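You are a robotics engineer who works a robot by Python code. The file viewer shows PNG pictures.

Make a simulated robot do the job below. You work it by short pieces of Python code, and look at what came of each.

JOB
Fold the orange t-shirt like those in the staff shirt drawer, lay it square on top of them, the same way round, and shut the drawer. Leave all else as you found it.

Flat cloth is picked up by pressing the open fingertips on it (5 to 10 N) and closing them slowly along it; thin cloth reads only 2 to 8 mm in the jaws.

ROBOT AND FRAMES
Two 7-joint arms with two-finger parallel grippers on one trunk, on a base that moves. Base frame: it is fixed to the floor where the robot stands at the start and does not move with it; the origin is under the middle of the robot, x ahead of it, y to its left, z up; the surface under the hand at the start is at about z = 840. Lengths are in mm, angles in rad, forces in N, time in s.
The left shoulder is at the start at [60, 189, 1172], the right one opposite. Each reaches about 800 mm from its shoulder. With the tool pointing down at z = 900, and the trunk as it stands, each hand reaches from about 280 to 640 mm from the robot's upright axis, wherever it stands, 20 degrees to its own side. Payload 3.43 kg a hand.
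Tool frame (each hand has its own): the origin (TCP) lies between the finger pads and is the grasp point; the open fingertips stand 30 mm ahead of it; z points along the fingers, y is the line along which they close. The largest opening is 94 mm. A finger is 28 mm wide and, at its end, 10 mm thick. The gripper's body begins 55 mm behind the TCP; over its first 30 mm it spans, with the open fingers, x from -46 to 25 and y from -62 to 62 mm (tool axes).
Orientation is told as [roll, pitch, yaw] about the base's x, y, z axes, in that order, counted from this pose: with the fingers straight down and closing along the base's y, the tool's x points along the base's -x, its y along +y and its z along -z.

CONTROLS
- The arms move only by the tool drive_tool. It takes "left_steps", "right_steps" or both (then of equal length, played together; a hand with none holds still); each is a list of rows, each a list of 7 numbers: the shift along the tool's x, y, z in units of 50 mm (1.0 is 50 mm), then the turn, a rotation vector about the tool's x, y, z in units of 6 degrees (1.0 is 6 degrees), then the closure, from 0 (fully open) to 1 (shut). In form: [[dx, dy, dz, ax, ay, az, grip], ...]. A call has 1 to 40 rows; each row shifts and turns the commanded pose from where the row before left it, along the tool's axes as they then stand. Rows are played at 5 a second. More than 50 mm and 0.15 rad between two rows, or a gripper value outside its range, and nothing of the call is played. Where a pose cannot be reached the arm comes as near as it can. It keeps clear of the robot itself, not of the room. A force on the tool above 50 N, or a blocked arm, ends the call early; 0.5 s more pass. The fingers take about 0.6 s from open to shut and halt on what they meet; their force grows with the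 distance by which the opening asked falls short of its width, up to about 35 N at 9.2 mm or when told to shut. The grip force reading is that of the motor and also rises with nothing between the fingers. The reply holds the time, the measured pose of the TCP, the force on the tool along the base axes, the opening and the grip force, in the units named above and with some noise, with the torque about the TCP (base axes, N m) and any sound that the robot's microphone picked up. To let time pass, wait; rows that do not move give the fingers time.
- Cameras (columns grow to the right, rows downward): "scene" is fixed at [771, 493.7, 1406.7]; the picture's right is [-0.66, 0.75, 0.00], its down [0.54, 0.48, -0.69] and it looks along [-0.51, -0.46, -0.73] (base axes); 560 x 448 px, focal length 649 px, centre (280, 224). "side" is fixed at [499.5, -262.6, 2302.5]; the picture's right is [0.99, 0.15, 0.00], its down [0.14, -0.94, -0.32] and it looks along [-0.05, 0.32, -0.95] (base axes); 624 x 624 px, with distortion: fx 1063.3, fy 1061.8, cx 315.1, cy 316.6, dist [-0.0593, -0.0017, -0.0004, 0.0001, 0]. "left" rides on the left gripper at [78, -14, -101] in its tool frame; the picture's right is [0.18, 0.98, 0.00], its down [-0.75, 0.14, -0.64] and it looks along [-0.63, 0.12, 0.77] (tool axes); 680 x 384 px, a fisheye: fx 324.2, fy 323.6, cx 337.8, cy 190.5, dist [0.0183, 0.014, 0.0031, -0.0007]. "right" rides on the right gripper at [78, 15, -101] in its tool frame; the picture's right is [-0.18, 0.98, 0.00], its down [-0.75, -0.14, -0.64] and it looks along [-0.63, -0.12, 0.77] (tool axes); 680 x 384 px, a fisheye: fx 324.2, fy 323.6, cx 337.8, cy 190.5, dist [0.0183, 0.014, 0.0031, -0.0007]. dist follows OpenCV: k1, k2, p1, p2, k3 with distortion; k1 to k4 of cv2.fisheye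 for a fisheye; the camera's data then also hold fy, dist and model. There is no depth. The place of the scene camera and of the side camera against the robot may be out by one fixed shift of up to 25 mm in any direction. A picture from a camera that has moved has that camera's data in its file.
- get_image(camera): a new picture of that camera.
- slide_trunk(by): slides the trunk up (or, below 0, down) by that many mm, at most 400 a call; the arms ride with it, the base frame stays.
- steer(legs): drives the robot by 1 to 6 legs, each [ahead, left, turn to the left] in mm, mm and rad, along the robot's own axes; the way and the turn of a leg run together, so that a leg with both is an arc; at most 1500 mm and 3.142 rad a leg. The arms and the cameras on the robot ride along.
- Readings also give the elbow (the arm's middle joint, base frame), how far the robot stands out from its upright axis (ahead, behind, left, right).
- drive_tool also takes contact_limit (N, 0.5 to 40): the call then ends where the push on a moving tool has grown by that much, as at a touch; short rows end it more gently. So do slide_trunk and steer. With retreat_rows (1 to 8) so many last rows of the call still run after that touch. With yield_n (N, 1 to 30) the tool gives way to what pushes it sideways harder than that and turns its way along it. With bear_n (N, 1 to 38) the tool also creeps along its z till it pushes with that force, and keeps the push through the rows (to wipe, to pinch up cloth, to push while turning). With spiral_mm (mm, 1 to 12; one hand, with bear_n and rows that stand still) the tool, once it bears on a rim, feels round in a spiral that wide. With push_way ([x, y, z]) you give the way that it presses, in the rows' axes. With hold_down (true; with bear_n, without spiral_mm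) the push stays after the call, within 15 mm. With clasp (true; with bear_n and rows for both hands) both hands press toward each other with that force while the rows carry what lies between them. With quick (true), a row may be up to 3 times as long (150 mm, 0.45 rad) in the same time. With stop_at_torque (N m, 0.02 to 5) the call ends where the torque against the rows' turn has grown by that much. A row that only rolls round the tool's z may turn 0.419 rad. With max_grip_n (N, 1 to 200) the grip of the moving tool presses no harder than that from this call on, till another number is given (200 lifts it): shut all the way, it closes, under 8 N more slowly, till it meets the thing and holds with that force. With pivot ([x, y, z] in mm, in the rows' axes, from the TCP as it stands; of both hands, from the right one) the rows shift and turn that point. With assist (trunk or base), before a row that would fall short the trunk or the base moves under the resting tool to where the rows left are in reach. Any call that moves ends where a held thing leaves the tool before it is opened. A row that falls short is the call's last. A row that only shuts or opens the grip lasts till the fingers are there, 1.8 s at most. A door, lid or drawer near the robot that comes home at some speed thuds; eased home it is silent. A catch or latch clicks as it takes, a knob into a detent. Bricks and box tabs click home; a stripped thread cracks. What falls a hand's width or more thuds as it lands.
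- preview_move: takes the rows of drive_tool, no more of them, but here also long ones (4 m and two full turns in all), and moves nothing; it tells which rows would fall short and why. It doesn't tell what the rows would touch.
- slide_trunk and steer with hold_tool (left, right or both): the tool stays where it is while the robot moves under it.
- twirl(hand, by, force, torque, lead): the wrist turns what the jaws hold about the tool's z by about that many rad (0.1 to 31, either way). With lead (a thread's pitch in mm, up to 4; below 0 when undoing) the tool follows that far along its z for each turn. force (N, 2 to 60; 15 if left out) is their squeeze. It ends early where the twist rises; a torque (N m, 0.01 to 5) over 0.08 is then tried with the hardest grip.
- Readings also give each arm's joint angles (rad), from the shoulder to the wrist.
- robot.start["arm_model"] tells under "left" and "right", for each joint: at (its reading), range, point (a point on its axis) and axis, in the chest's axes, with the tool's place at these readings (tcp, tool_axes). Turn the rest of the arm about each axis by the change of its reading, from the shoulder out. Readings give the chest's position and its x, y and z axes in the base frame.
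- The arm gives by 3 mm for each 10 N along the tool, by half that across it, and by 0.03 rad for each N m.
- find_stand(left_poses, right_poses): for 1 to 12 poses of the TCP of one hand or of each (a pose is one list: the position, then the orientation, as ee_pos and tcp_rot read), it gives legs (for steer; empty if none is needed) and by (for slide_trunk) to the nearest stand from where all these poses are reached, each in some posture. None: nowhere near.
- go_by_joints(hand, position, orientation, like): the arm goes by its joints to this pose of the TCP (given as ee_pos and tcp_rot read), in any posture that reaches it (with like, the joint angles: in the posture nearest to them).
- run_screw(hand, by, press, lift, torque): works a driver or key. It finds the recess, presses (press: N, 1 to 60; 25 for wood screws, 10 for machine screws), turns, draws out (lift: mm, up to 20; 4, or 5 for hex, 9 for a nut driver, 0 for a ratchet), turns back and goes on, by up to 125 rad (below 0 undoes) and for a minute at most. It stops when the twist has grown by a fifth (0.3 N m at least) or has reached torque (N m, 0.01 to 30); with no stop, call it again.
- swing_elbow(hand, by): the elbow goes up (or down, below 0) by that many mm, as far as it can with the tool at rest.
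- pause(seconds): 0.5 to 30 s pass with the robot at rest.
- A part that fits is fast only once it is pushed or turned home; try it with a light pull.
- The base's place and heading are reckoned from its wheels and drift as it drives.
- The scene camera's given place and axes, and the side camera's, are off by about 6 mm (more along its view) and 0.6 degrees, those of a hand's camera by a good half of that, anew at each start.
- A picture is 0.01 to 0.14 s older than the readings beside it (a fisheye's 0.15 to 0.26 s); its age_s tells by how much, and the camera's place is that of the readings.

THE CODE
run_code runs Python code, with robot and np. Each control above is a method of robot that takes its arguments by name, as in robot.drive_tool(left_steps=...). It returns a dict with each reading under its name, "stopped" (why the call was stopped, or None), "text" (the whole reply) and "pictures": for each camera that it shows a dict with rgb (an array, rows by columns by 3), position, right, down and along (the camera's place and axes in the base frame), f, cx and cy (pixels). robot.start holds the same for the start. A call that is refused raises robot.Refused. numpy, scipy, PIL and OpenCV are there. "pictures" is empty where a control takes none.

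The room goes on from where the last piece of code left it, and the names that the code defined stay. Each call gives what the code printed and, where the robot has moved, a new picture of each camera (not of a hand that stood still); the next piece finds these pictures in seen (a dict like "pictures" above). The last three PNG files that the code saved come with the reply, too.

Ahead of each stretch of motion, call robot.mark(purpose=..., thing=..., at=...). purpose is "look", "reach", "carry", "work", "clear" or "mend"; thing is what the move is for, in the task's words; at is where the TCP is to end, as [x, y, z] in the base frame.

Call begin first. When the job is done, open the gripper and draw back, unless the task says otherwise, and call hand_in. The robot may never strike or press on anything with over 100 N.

Request:
begin()

```text
The code runs in /workdir/runs/start0.
t: 0.0
left_ee_pos: [329.9, 288.1, 1041.8]
left_tcp_rot: [-0.003, 0.009, 0.005]
left_force: [0.0, 0.0, 0.0]
left_torque: [0.0, 0.0, 0.0]
left_width: 94.1
left_finger_force: 0.1
left_joint angles: [0.353, 0.082, 0.374, 2.122, 0.002, 0.572, -0.347]
left_elbow: [167.1, 228.0, 1458.1]
right_ee_pos: [346.5, -35.7, 1009.6]
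right_tcp_rot: [-0.004, 0.007, 0.0]
right_force: [0.0, 0.0, 0.0]
right_torque: [0.0, 0.0, 0.0]
right_width: 94.1
right_finger_force: 0.1
right_joint angles: [-0.49, 0.25, 0.384, 1.991, 0.0, 0.522, 0.49]
right_elbow: [202.1, -113.1, 1433.0]
trunk travel left (down, up): [-744.0, 246.0]
robot x, y, heading: [1.9, 3.0, 0.0]
stands out: [400.0, 230.0, 350.0, 280.0]
chest position: [1.0, 0.8, 1171.9]
chest axes: [[1.0, 0.0, -0.001], [0.0, 1.0, -0.0007], [0.001, 0.0007, 1.0]]
at 0 s; pictures: scene, right, left, side
```

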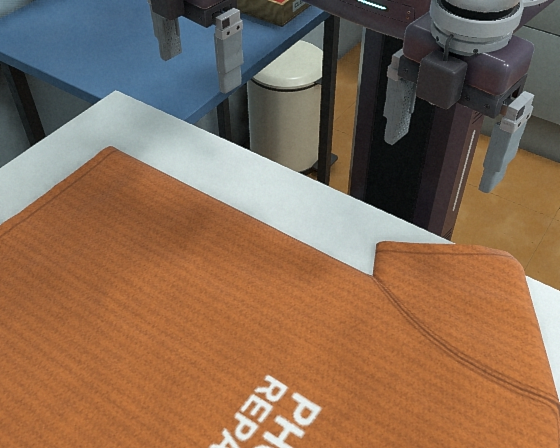

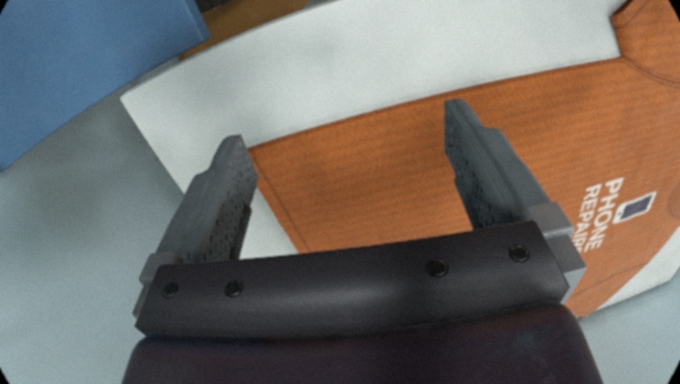

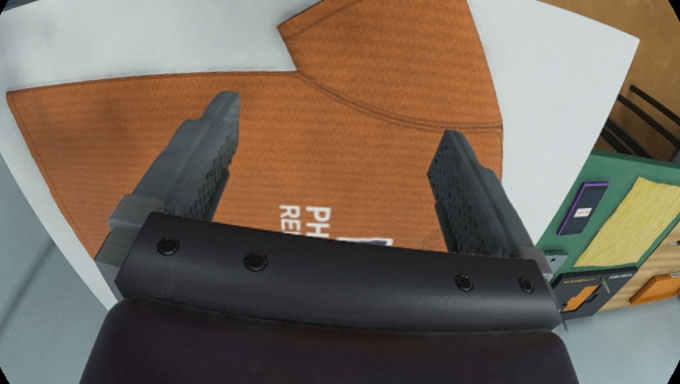

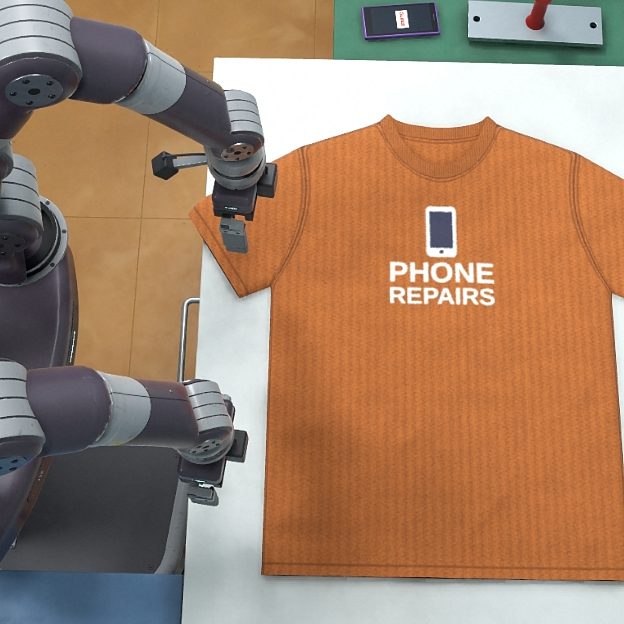

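```python
import cv2, json
from PIL import Image
s=robot.start
print(s.keys())
print(s['text'])
print(s['arm_model'])
for k,p in s['pictures'].items():
    print(k,{a:(b if a!='rgb' else b.shape) for a,b in p.items()})
def save(p,name,scale=2,crop=None):
    im=p['rgb'] if isinstance(p,dict) else p
    if crop: im=im[crop[1]:crop[3],crop[0]:crop[2]]
    im=cv2.resize(np.asarray(im),None,fx=scale,fy=scale,interpolation=cv2.INTER_CUBIC)
    Image.fromarray(im).save(name)
save(s['pictures']['side'],'side.png',2)
save(s['pictures']['right'],'r.png',2)
save(s['pictures']['left'],'l.png',2)
```

```text
dict_keys(['stopped', 'text', 't', 'left_ee_pos', 'left_tcp_rot', 'left_force', 'left_torque', 'left_width', 'left_finger_force', 'left_joint angles', 'left_elbow', 'right_ee_pos', 'right_tcp_rot', 'right_force', 'right_torque', 'right_width', 'right_finger_force', 'right_joint angles', 'right_elbow', 'trunk travel left (down, up)', 'robot x, y, heading', 'stands out', 'chest position', 'chest axes', 'pictures', 'arm_model'])
t: 0.0
left_ee_pos: [329.9, 288.1, 1041.8]
left_tcp_rot: [-0.003, 0.009, 0.005]
left_force: [0.0, 0.0, 0.0]
left_torque: [0.0, 0.0, 0.0]
left_width: 94.1
left_finger_force: 0.1
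left_joint angles: [0.353, 0.082, 0.374, 2.122, 0.002, 0.572, -0.347]
left_elbow: [167.1, 228.0, 1458.1]
right_ee_pos: [346.5, -35.7, 1009.6]
right_tcp_rot: [-0.004, 0.007, 0.0]
right_force: [0.0, 0.0, 0.0]
right_torque: [0.0, 0.0, 0.0]
right_width: 94.1
right_finger_force: 0.1
right_joint angles: [-0.49, 0.25, 0.384, 1.991, 0.0, 0.522, 0.49]
right_elbow: [202.1, -113.1, 1433.0]
trunk travel left (down, up): [-744.0, 246.0]
robot x, y, heading: [1.9, 3.0, 0.0]
stands out: [400.0, 230.0, 350.0, 280.0]
chest position: [1.0, 0.8, 1171.9]
chest axes: [[1.0, 0.0, -0.001], [0.0, 1.0, -0.0007], [0.001, 0.0007, 1.0]]
{'left': {'at': [0.35238, 0.08255, 0.37315, 2.12197, 0.0014, 0.57194, -0.34767], 'range': [[-2.25147, 2.25147], [-0.31416, 2.70526], [-0.45379, 1.65806], [0.03491, 2.56563], [-2.86234, 2.86234], [-2.00713, 0.95993], [-3.00197, 3.00197]], 'point': [[58.9, 188.1, -99.4], [58.8, 188.0, 0.6], [70.9, 192.4, 158.8], [165.6, 227.2, 286.2], [236.6, 253.3, 231.7], [329.0, 287.3, 76.4], [328.6, 287.1, 6.4]], 'axis': [[-0.001, -0.0007, 1.0], [-0.3451, 0.9386, 0.0003], [-0.3451, 0.9386, 0.0003], [-0.3451, 0.9386, 0.0003], [-0.5025, -0.185, 0.8445], [-0.3462, 0.9382, -0.0004], [0.0062, 0.0028, 1.0]], 'slides': [False, False, False, False, False, False, False], 'tcp': [327.7, 286.8, -128.6], 'tool_axes': [[-1.0, -0.0058, 0.0063], [-0.0058, 1.0, -0.0027], [-0.0062, -0.0028, -1.0]]}, 'right': {'at': [-0.49026, 0.24923, 0.38467, 1.99142, 0.0, 0.5222, 0.49061], 'range': [[-2.25147, 2.25147], [-0.31416, 2.70526], [-0.45379, 1.65806], [0.03491, 2.56563], [-2.86234, 2.86234], [-2.00713, 0.95993], [-3.00197, 3.00197]], 'point': [[58.9, -189.6, -99.7], [58.8, -189.7, 0.3], [93.2, -171.3, 154.2], [200.7, -114.0, 261.8], [265.0, -79.6, 203.7], [345.3, -36.7, 43.8], [345.0, -36.9, -26.2]], 'axis':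 [[0.001, 0.0007, -1.0], [-0.4709, 0.8822, 0.0001], [-0.4709, 0.8822, 0.0001], [-0.4709, 0.8822, 0.0001], [0.4363, 0.233, -0.8691], [-0.4709, 0.8822, 0.0001], [-0.0042, -0.0021, -1.0]], 'slides': [False, False, False, False, False, False, False], 'tcp': [344.4, -37.2, -161.2], 'tool_axes': [[-1.0, 0.0002, 0.0042], [0.0002, 1.0, -0.0021], [-0.0042, -0.0021, -1.0]]}}
scene {'position': array([ 771. ,  493.7, 1406.7]), 'right': array([-0.6648,  0.747 ,  0.    ]), 'down': array([ 0.5435,  0.4837, -0.686 ]), 'along': array([-0.5125, -0.4561, -0.7276]), 'f': 649.0, 'cx': 280.0, 'cy': 224.0, 'age_s': 0.106, 'rgb': (448, 560, 3)}
right {'position': array([ 269.7,  -19.8, 1111.2]), 'right': array([ 0.184 ,  0.983 , -0.0048]), 'down': array([ 0.7574, -0.1387,  0.6381]), 'along': array([ 0.6265, -0.121 , -0.7699]), 'f': 324.2, 'cx': 337.8, 'cy': 190.5, 'fy': 323.6, 'dist': array([ 0.0183,  0.014 ,  0.0031, -0.0007]), 'model': 'fisheye', 'age_s': 0.242, 'rgb': (384, 680, 3)}
left {'position': array([ 253.9,  273.3, 1143.1]), 'right': array([-0.1901,  0.9817, -0.0029]), 'down': array([0.7579, 0.1487, 0.6352]), 'along': array([ 0.6241,  0.1185, -0.7723]), 'f': 324.2, 'cx': 337.8, 'cy': 190.5, 'fy': 323.6, 'dist': array([ 0.0183,  0.014 ,  0.0031, -0.0007]), 'model': 'fisheye', 'age_s': 0.234, 'rgb': (384, 680, 3)}
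side {'position': array([ 499.5, -262.6, 2302.5]), 'right': array([0.9887, 0.1501, 0.    ]), 'down': array([ 0.1421, -0.9359, -0.3224]), 'along': array([-0.0484,  0.3187, -0.9466]), 'f': 1063.3, 'cx': 315.1, 'cy': 316.6, 'fy': 1061.8, 'dist': array([-0.0593, -0.0017, -0.0004,  0.0001,  0.    ]), 'model': 'radial', 'age_s': 0.041, 'rgb': (624, 624, 3)}
at 0 s; pictures: side.png, r.png, l.png
```

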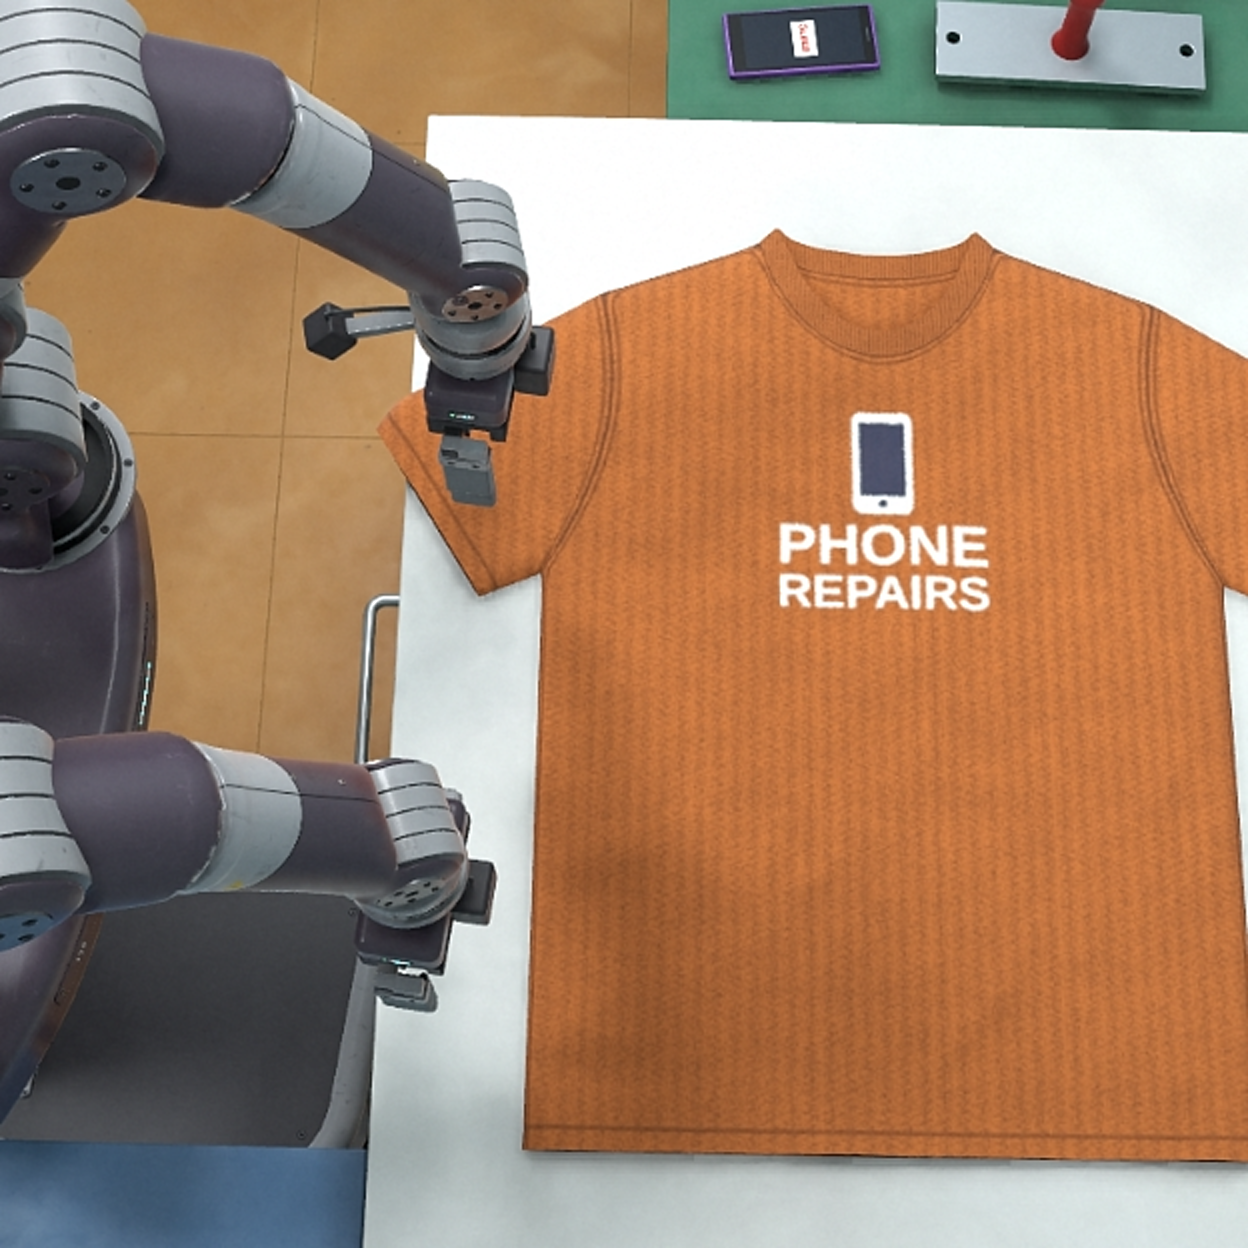

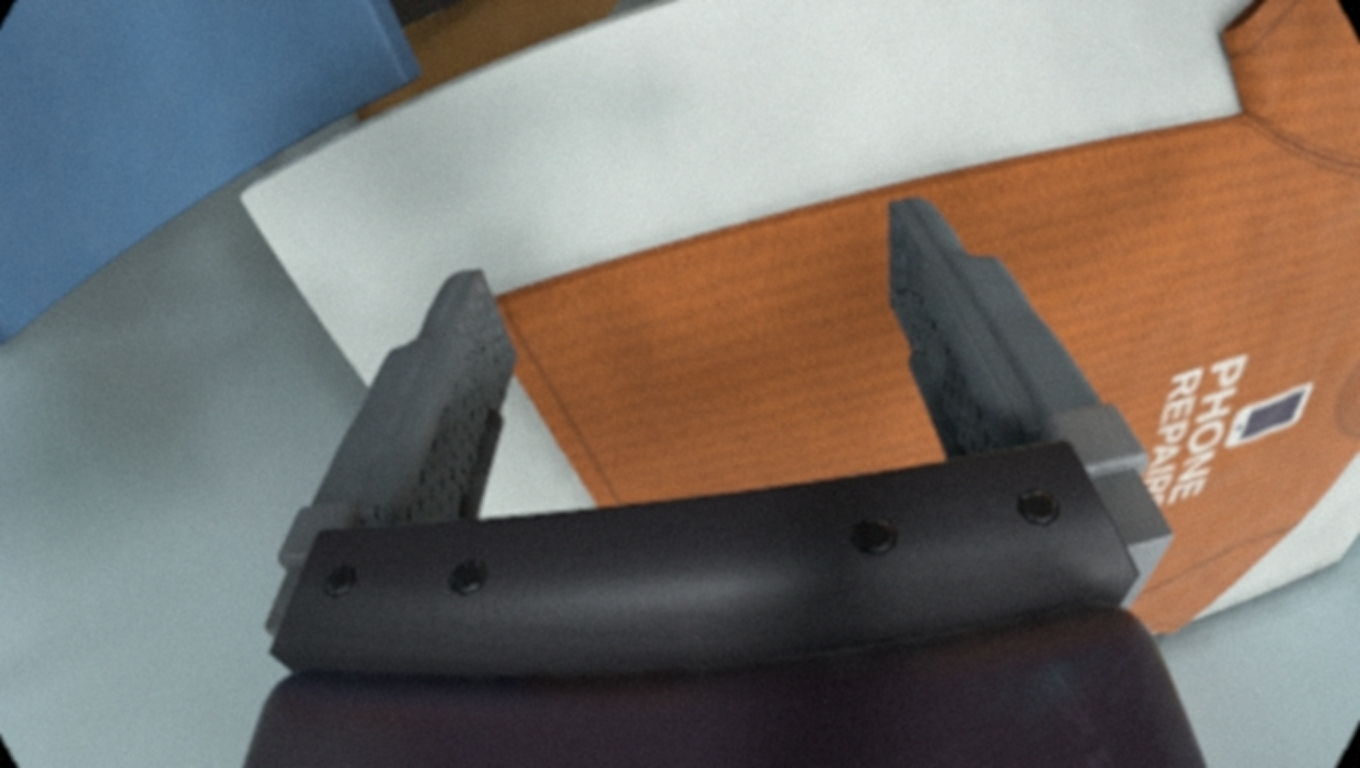

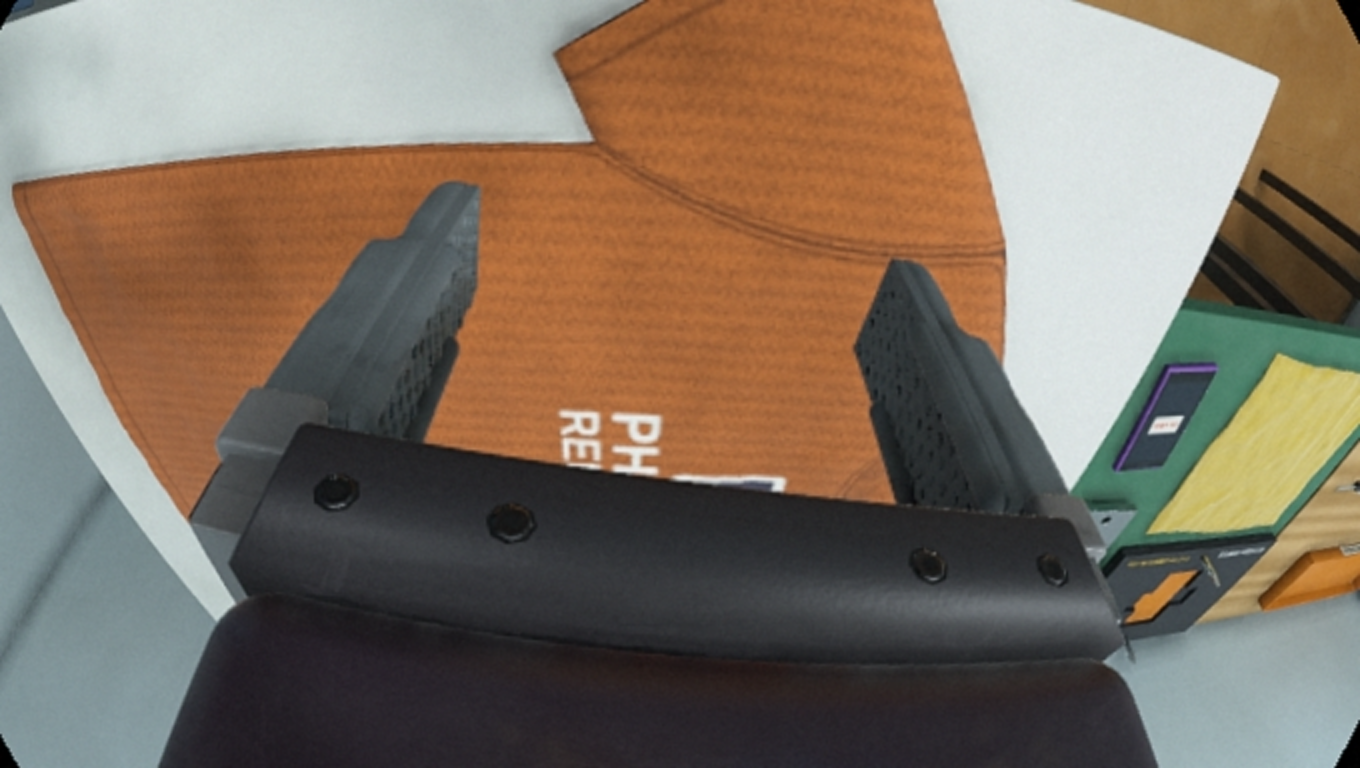

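```python
from scipy.spatial.transform import Rotation as Rot
def camR(p): return np.stack([p['right'],p['down'],p['along']],1)
def Kof(p): return np.array([[p['f'],0,p['cx']],[0,p.get('fy',p['f']),p['cy']],[0,0,1.]])
def project(p,P):
    P=np.asarray(P,float); sh=P.shape[:-1]
    Q=(P.reshape(-1,3)-p['position'])@camR(p)
    m=p.get('model'); fx=p['f']; fy=p.get('fy',fx)
    if m=='fisheye':
        r=np.hypot(Q[:,0],Q[:,1]); th=np.arctan2(r,Q[:,2]); k=p['dist']
        thd=th*(1+k[0]*th**2+k[1]*th**4+k[2]*th**6+k[3]*th**8)
        s=thd/np.maximum(r,1e-9); x=Q[:,0]*s; y=Q[:,1]*s
        bad=th>1.4
    else:
        x=Q[:,0]/Q[:,2]; y=Q[:,1]/Q[:,2]; bad=Q[:,2]<=0
        if m=='radial':
            k1,k2,p1,p2,k3=p['dist']; r2=x*x+y*y; f=1+k1*r2+k2*r2**2+k3*r2**3
            x,y=x*f+2*p1*x*y+p2*(r2+2*x*x), y*f+p1*(r2+2*y*y)+2*p2*x*y
            bad|=r2>1
    u=fx*x+p['cx']; v=fy*y+p['cy']; u[bad]=-1e4; v[bad]=-1e4
    return np.stack([u,v],-1).reshape(sh+(2,))
def ray(p,uv):
    uv=np.asarray(uv,float).reshape(-1,1,2); m=p.get('model')
    if m=='fisheye':
        x=(uv[:,0,0]-p['cx'])/p['f']; y=(uv[:,0,1]-p['cy'])/p['fy']; thd=np.hypot(x,y); th=thd.copy(); k=p['dist']
        for _ in range(30): th=thd/(1+k[0]*th**2+k[1]*th**4+k[2]*th**6+k[3]*th**8)*0.5+0.5*th
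        d=np.stack([np.sin(th)*x/np.maximum(thd,1e-9),np.sin(th)*y/np.maximum(thd,1e-9),np.cos(th)],1)
    else:
        n=cv2.undistortPoints(uv,Kof(p),np.asarray(p['dist'],float) if m=='radial' else None).reshape(-1,2)
        d=np.c_[n,np.ones(len(n))]
    d=d@camR(p).T
    return d/np.linalg.norm(d,axis=1,keepdims=True)
def onz(p,uv,z=840):
    d=ray(p,uv); t=(z-p['position'][2])/d[:,2]
    return p['position']+d*t[:,None]
def tri(obs):
    A=np.zeros((3,3)); b=np.zeros(3); L=[]
    for p,uv in obs:
        d=ray(p,uv)[0]; M=np.eye(3)-np.outer(d,d); A+=M; b+=M@p['position']; L.append((M,p['position']))
    X=np.linalg.solve(A,b)
    return X,[round(float(np.linalg.norm(M@(X-c))),1) for M,c in L]
def ortho(p,xr=(150,1150),yr=(-400,700),z=840,s=1.0,grid=100,name=None):
    # picture right = +x, up = +y
    xs=np.arange(xr[0],xr[1],1/s); ys=np.arange(yr[1],yr[0],-1/s)
    X,Y=np.meshgrid(xs,ys); uv=project(p,np.stack([X,Y,np.full_like(X,z)],-1)).astype(np.float32)
    im=cv2.remap(np.ascontiguousarray(p['rgb']),uv[...,0],uv[...,1],cv2.INTER_CUBIC)
    if grid:
        ov=im.copy()
        for x in range(int(np.ceil(xr[0]/grid))*grid,xr[1],grid):
            cv2.line(ov,(int((x-xr[0])*s),0),(int((x-xr[0])*s),im.shape[0]),(0,255,255),1)
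        for y in range(int(np.ceil(yr[0]/grid))*grid,yr[1],grid):
            cv2.line(ov,(0,int((yr[1]-y)*s)),(im.shape[1],int((yr[1]-y)*s)),(0,255,255),1)
        im=cv2.addWeighted(ov,0.4,im,0.6,0)
        for x in range(int(np.ceil(xr[0]/grid))*grid,xr[1],grid):
            cv2.putText(im,str(x),(int((x-xr[0])*s)+2,12),0,0.4,(255,0,0),1)
        for y in range(int(np.ceil(yr[0]/grid))*grid,yr[1],grid):
            cv2.putText(im,str(y),(2,int((yr[1]-y)*s)-2),0,0.4,(255,0,0),1)
    if name: Image.fromarray(im).save(name)
    return im
P0=s['pictures']
np.set_printoptions(precision=1,suppress=True)
ortho(P0['side'],(0,1150),(-400,800),name='a.png')
ortho(P0['right'],(0,1150),(-400,800),name='b.png')
ortho(P0['left'],(0,1150),(-400,800),name='c.png')
print(tri([(P0['side'],(262,574)),(P0['scene'],(109,147)),(P0['right'],(249,149)),(P0['left'],(7,93))]))
print(tri([(P0['side'],(271,287)),(P0['scene'],(373,276)),(P0['right'],(621,57)),(P0['left'],(297,71))]))
print(tri([(P0['right'],(621,57)),(P0['left'],(297,71))]))
print(tri([(P0['right'],(249,149)),(P0['left'],(7,93))]))
```

```text
(array([ 414. , -140.6,  841.8]), [5.7, 9.2, 5.2, 6.8])
(array([360.3, 261. , 839.1]), [7.8, 7.1, 7.4, 8.3])
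(array([362.1, 252.9, 843.5]), [3.4, 3.4])
(array([ 409.7, -133. ,  856.2]), [1.7, 1.7])
at 0 s; pictures: a.png, b.png, c.png
```

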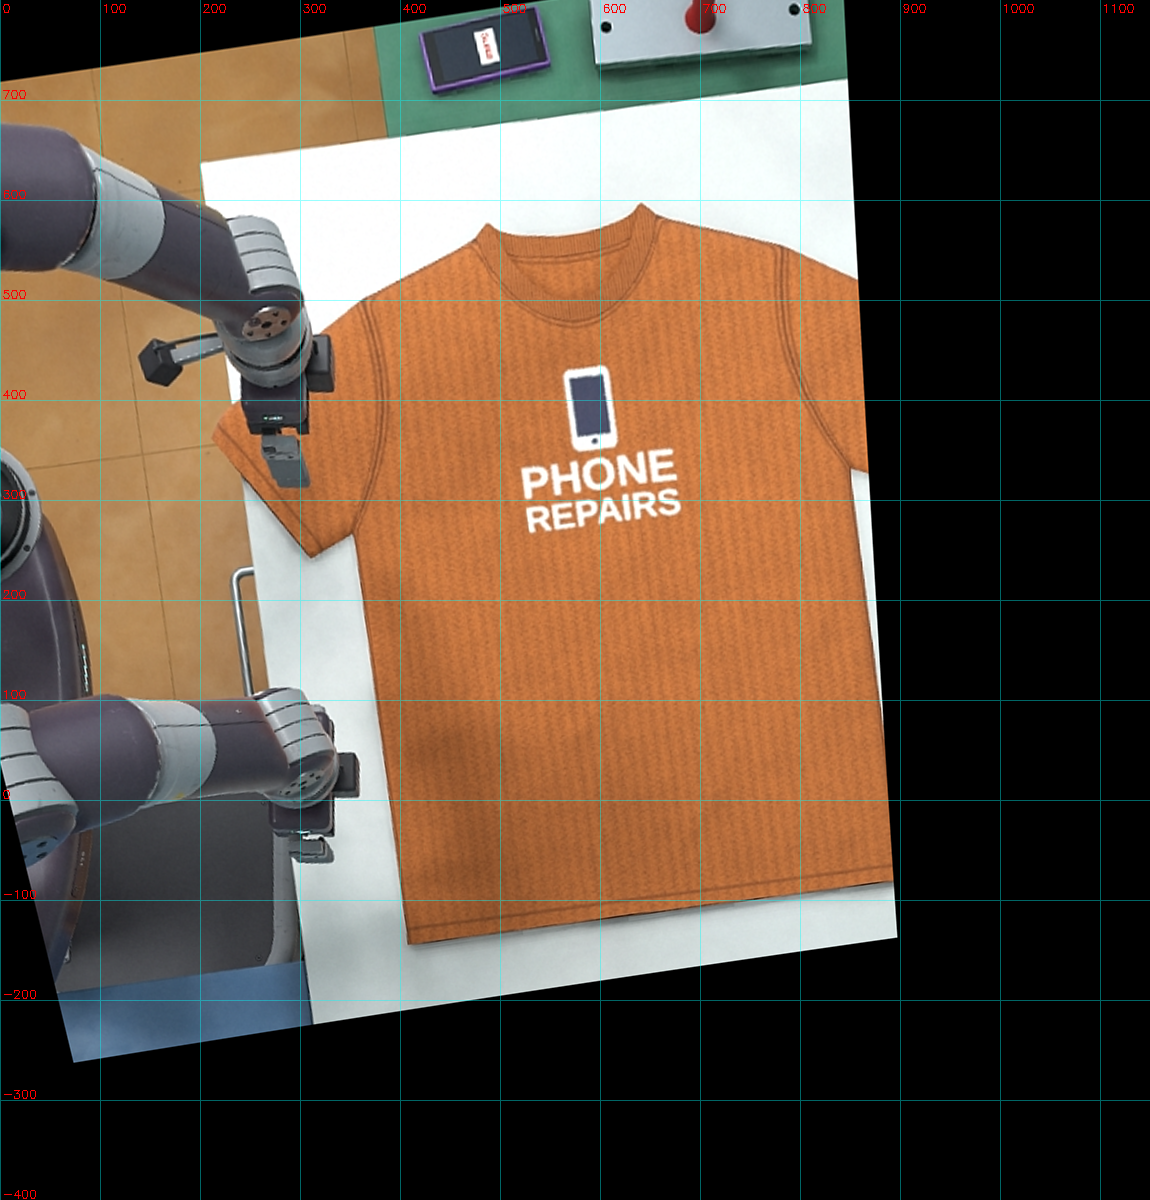

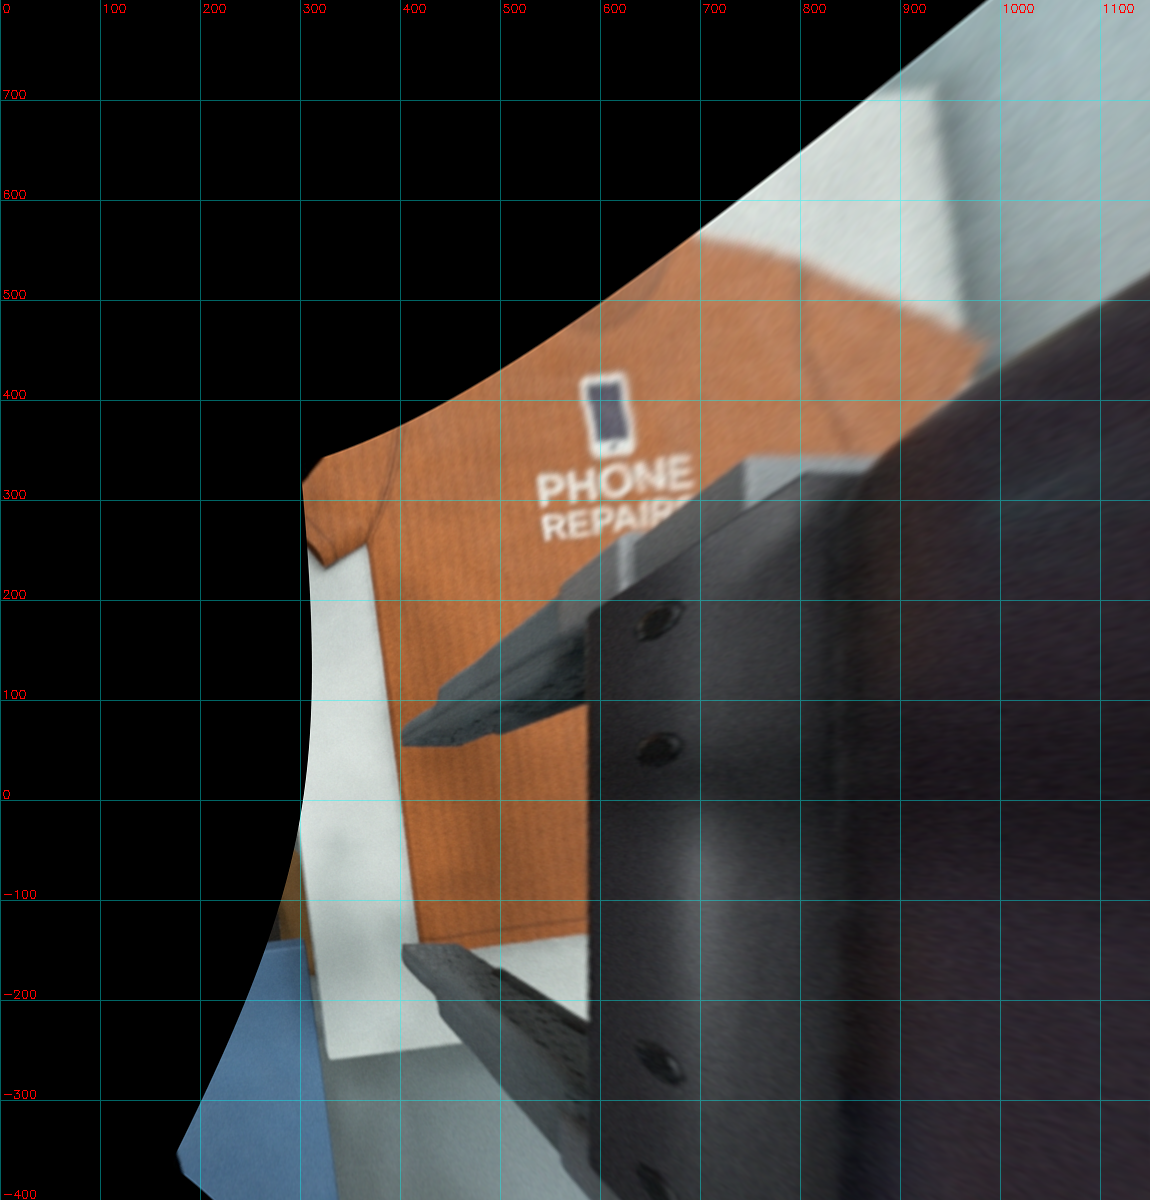

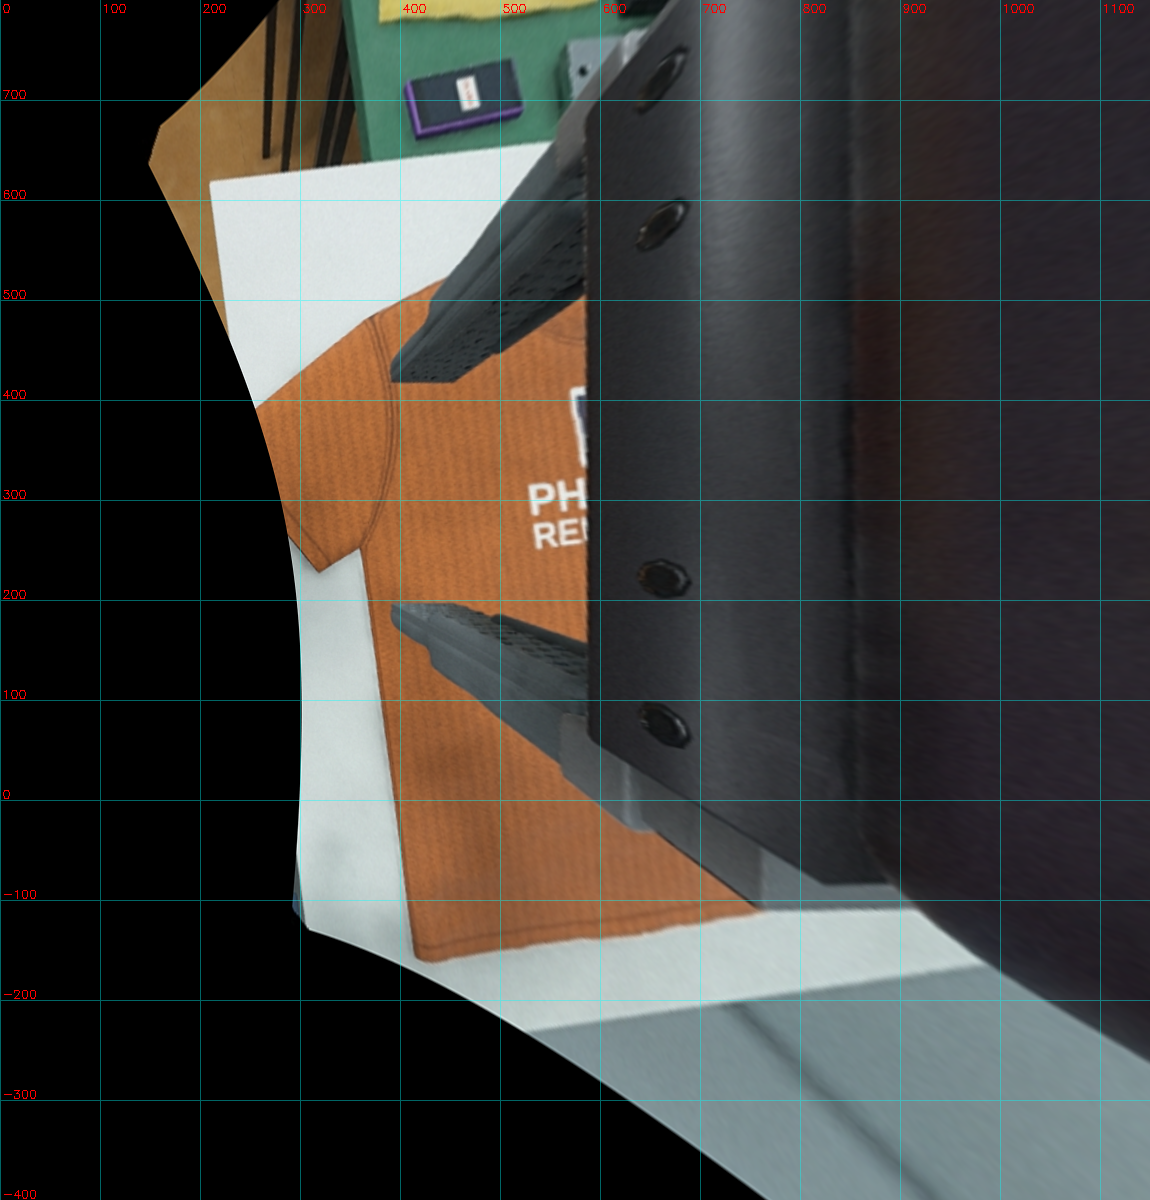

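```python
save(P0['scene'],'a.png',2.5)
ortho(P0['scene'],(-1800,600),(-1800,600),z=0,s=0.5,grid=200,name='b.png')
save(P0['side'],'c.png',4,(100,250,300,624))
```

```text
at 0 s; pictures: a.png, b.png, c.png
```

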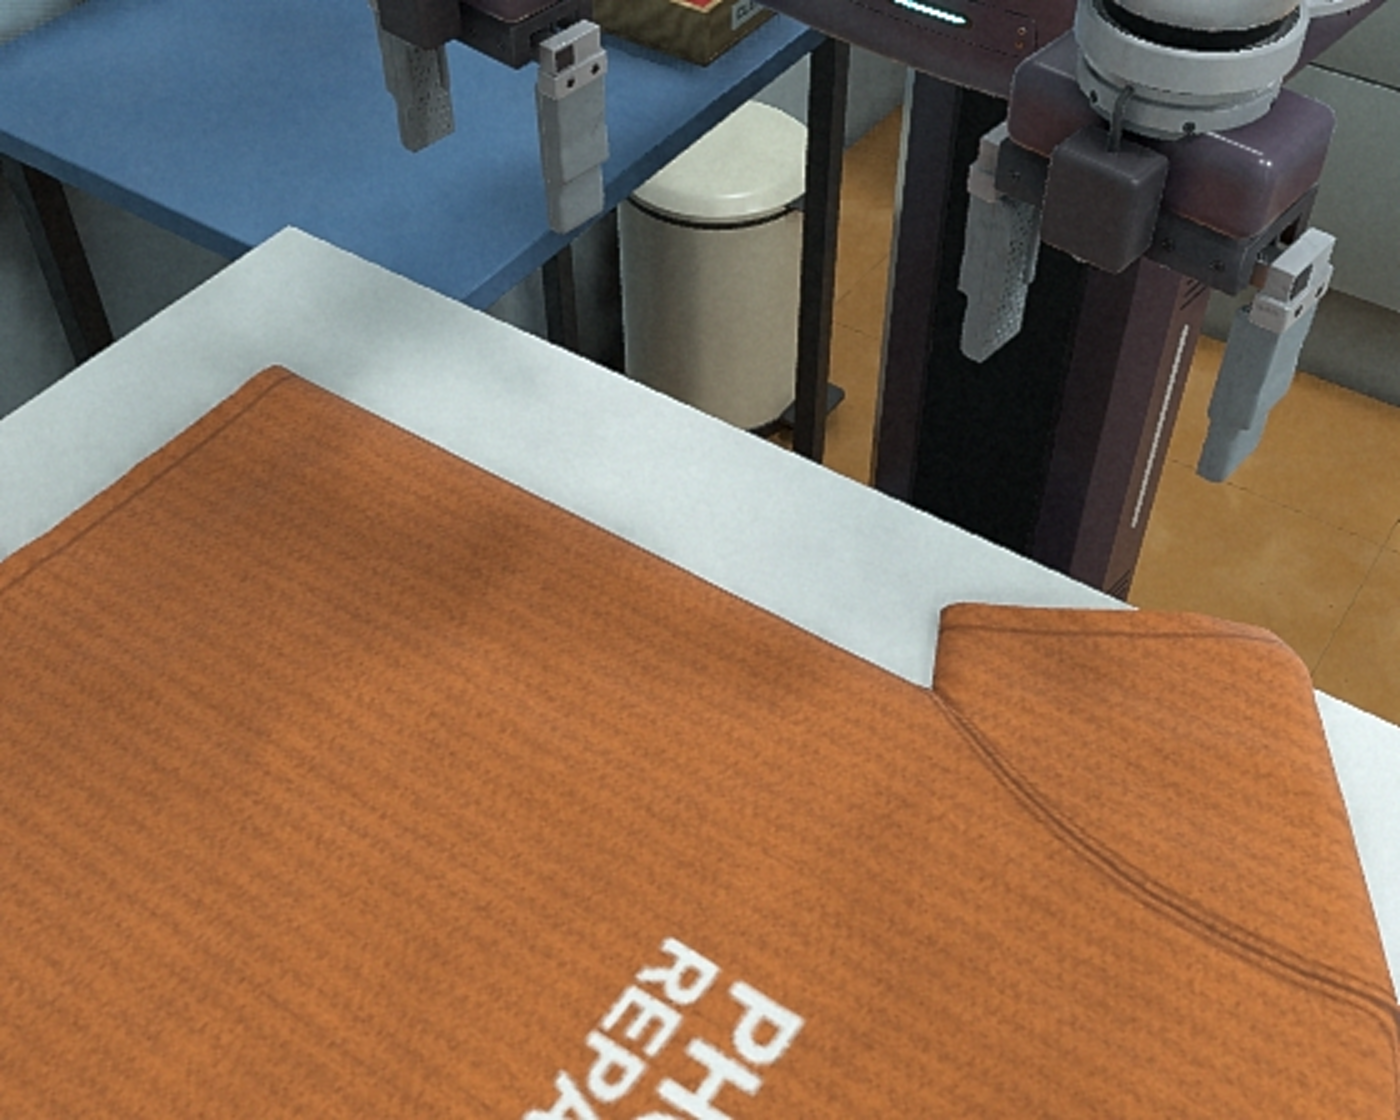

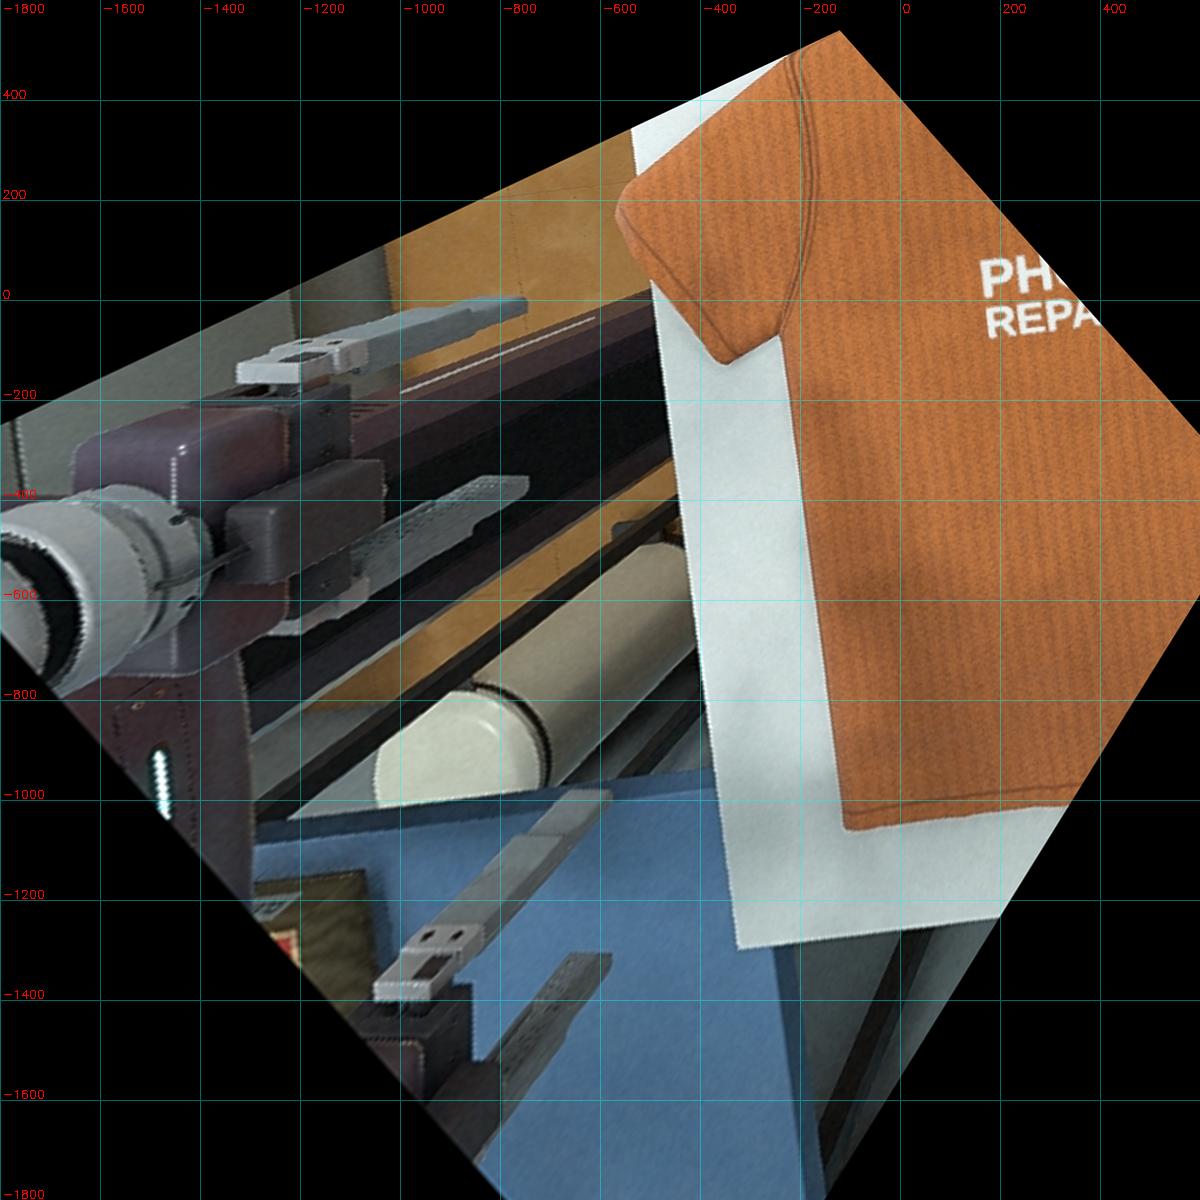

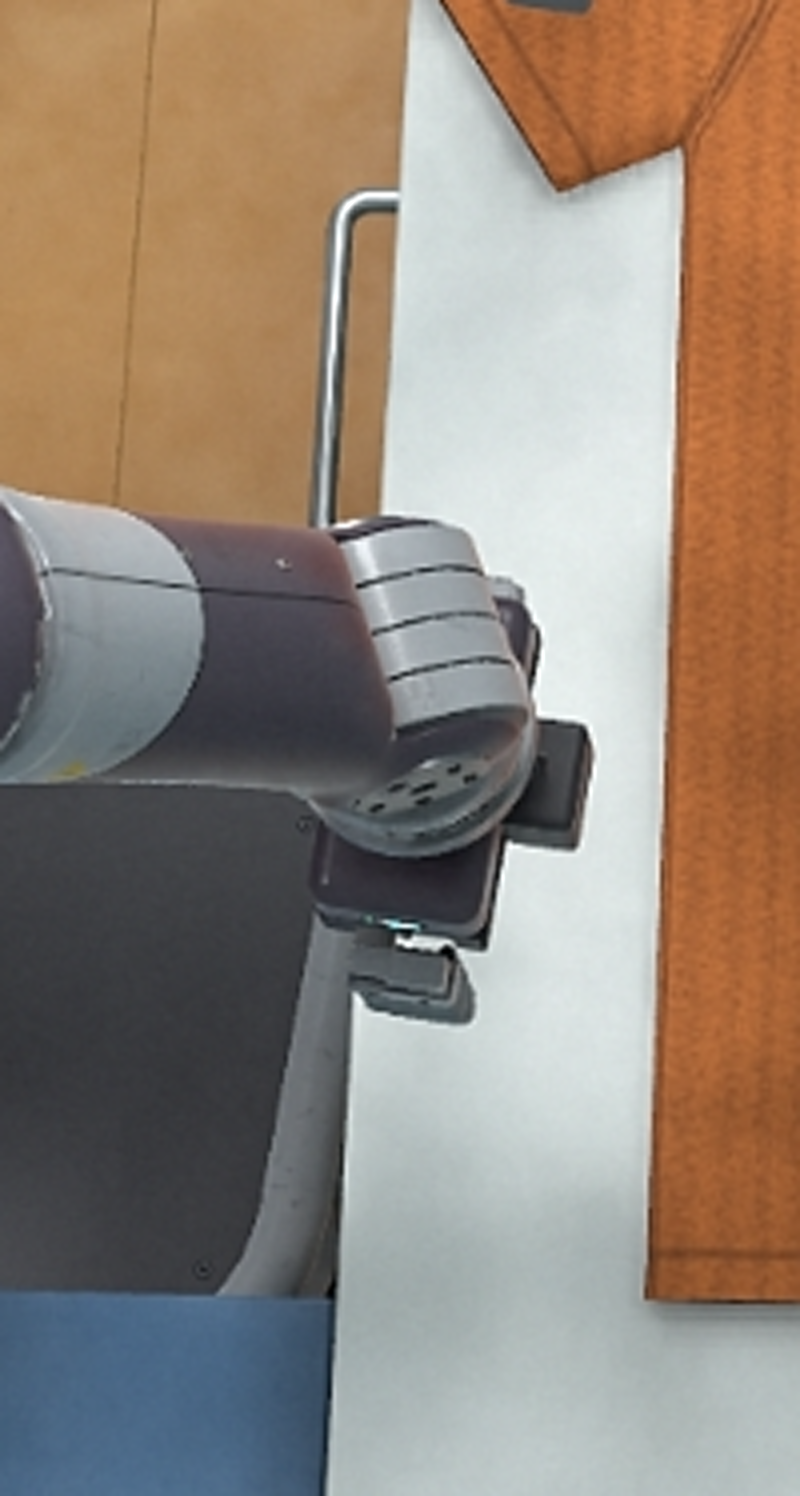

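```python
R0=np.diag([-1.,1,-1])
def R_of(rpy): return Rot.from_euler('xyz',rpy).as_matrix()@R0
def rpy_of(R): return Rot.from_matrix(R@R0.T).as_euler('xyz')
TH=0.129
U=np.array([np.cos(TH),np.sin(TH),0]); V=np.array([-np.sin(TH),np.cos(TH),0]); Z=np.array([0,0,1.])
C0=np.array([268.,180,0]); RC=np.stack([U,V,Z],1)
def W(u,v,z): return C0+U*u+V*v+Z*z
def Cc(P): return (np.asarray(P,float)-C0)@RC
last=robot.start
def show(r,keys=None):
    global last
    last=r
    print('t',r['t'],'stopped:',r['stopped'],'| base',r.get('robot x, y, heading'),'chest',r.get('chest position'))
    for h in ('left','right'):
        if h+'_ee_pos' in r:
            print(' ',h,'uvz',Cc(r[h+'_ee_pos']),'rot',r[h+'_tcp_rot'],'F',r[h+'_force'],'w',r[h+'_width'],'g',r[h+'_finger_force'],'q',r[h+'_joint angles'])
    known=('t:','left_','right_','trunk travel','robot x','stands out','chest ')
    for ln in r['text'].split('\n'):
        if not ln.startswith(known): print('  >',ln)
def leg_to(u,v,head=TH):
    x,y,h=last['robot x, y, heading']; T=W(u,v,0)[:2]-np.array([x,y]); dth=head-h
    a=-(h+dth/2); k=1/np.sinc(dth/2/np.pi)
    return [float(k*(np.cos(a)*T[0]-np.sin(a)*T[1])),float(k*(np.sin(a)*T[0]+np.cos(a)*T[1])),float(dth)]
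leg=leg_to(-660,0); print(leg)
robot.mark(purpose='reach',thing='staff shirt drawer',at=[float(a) for a in W(-313,-38,1010)])
r=robot.steer(legs=[leg]); show(r)
print(r['text'])
```

```text
[-381.9371076150557, 117.02102714614081, 0.129]
t 3.0 stopped: None | base [-395.8, 92.0, 0.135] chest [-395.9, 94.5, 1171.9]
  left uvz [-340.5  288.2 1042. ] rot [-0.006, 0.009, 0.136] F [0.1, 0.0, 0.1] w 94.1 g 0.0 q [0.353, 0.084, 0.372, 2.121, 0.002, 0.574, -0.349]
  right uvz [-323.8  -35.8 1010. ] rot [-0.005, 0.007, 0.129] F [0.2, 0.3, -0.2] w 94.1 g 0.0 q [-0.49, 0.25, 0.384, 1.99, 0.0, 0.525, 0.49]
t: 3.0
left_ee_pos: [-106.7, 422.0, 1042.0]
left_tcp_rot: [-0.006, 0.009, 0.136]
left_force: [0.1, 0.0, 0.1]
left_torque: [-0.01, 0.02, 0.0]
left_width: 94.1
left_finger_force: 0.0
left_joint angles: [0.353, 0.084, 0.372, 2.121, 0.002, 0.574, -0.349]
left_elbow: [-260.1, 341.1, 1458.2]
right_ee_pos: [-48.5, 102.8, 1010.0]
right_tcp_rot: [-0.005, 0.007, 0.129]
right_force: [0.2, 0.3, -0.2]
right_torque: [-0.03, 0.04, 0.01]
right_width: 94.1
right_finger_force: 0.0
right_joint angles: [-0.49, 0.25, 0.384, 1.99, 0.0, 0.525, 0.49]
right_elbow: [-180.9, 7.2, 1433.2]
trunk travel left (down, up): [-744.0, 246.0]
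robot x, y, heading: [-395.8, 92.0, 0.135]
stands out: [400.0, 240.0, 350.0, 280.0]
chest position: [-395.9, 94.5, 1171.9]
chest axes: [[0.9916, 0.1294, -0.0005], [-0.1294, 0.9916, -0.0009], [0.0004, 0.001, 1.0]]
at 3 s; pictures: scene, right, left, side
```

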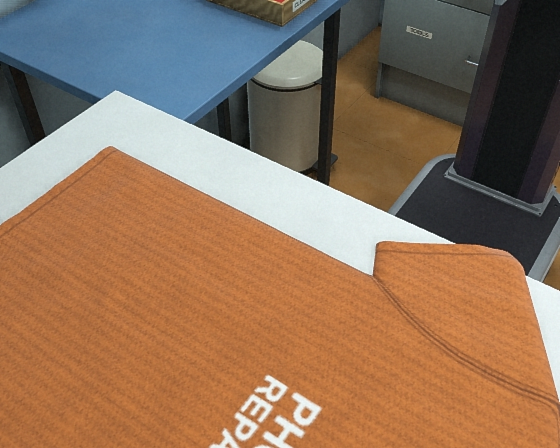

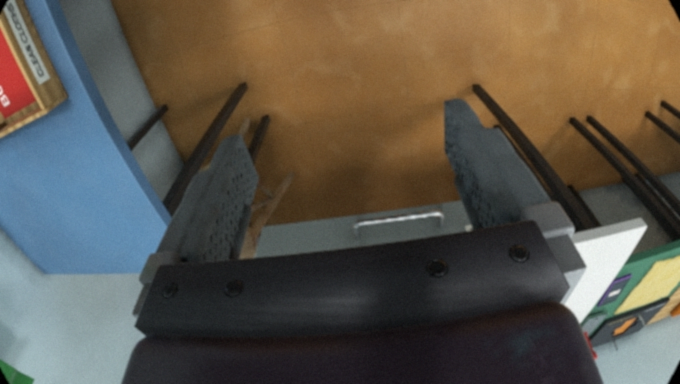

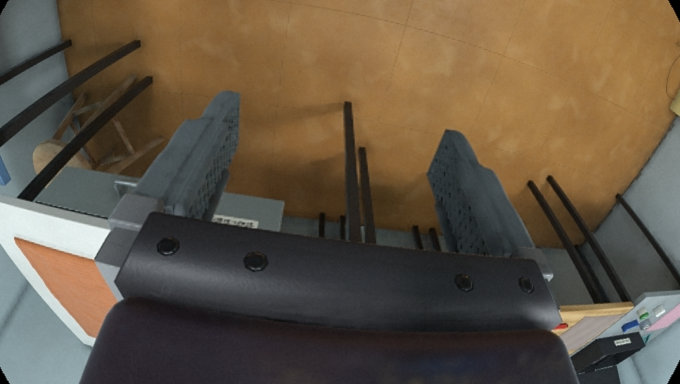

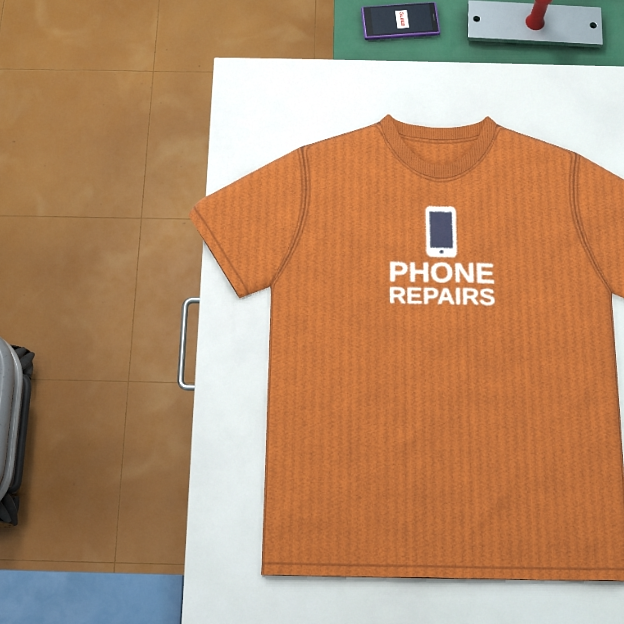

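```python
P1=dict(seen)
im=P1['left']['rgb'][150:260,90:320][::-1,::-1]
save(im,'a.png',6)
save(P1['right'],'b.png',6,(300,180,500,260))
save(P1['side'],'c.png',8,(160,280,220,400))
```

```text
at 3 s; pictures: a.png, b.png, c.png
```

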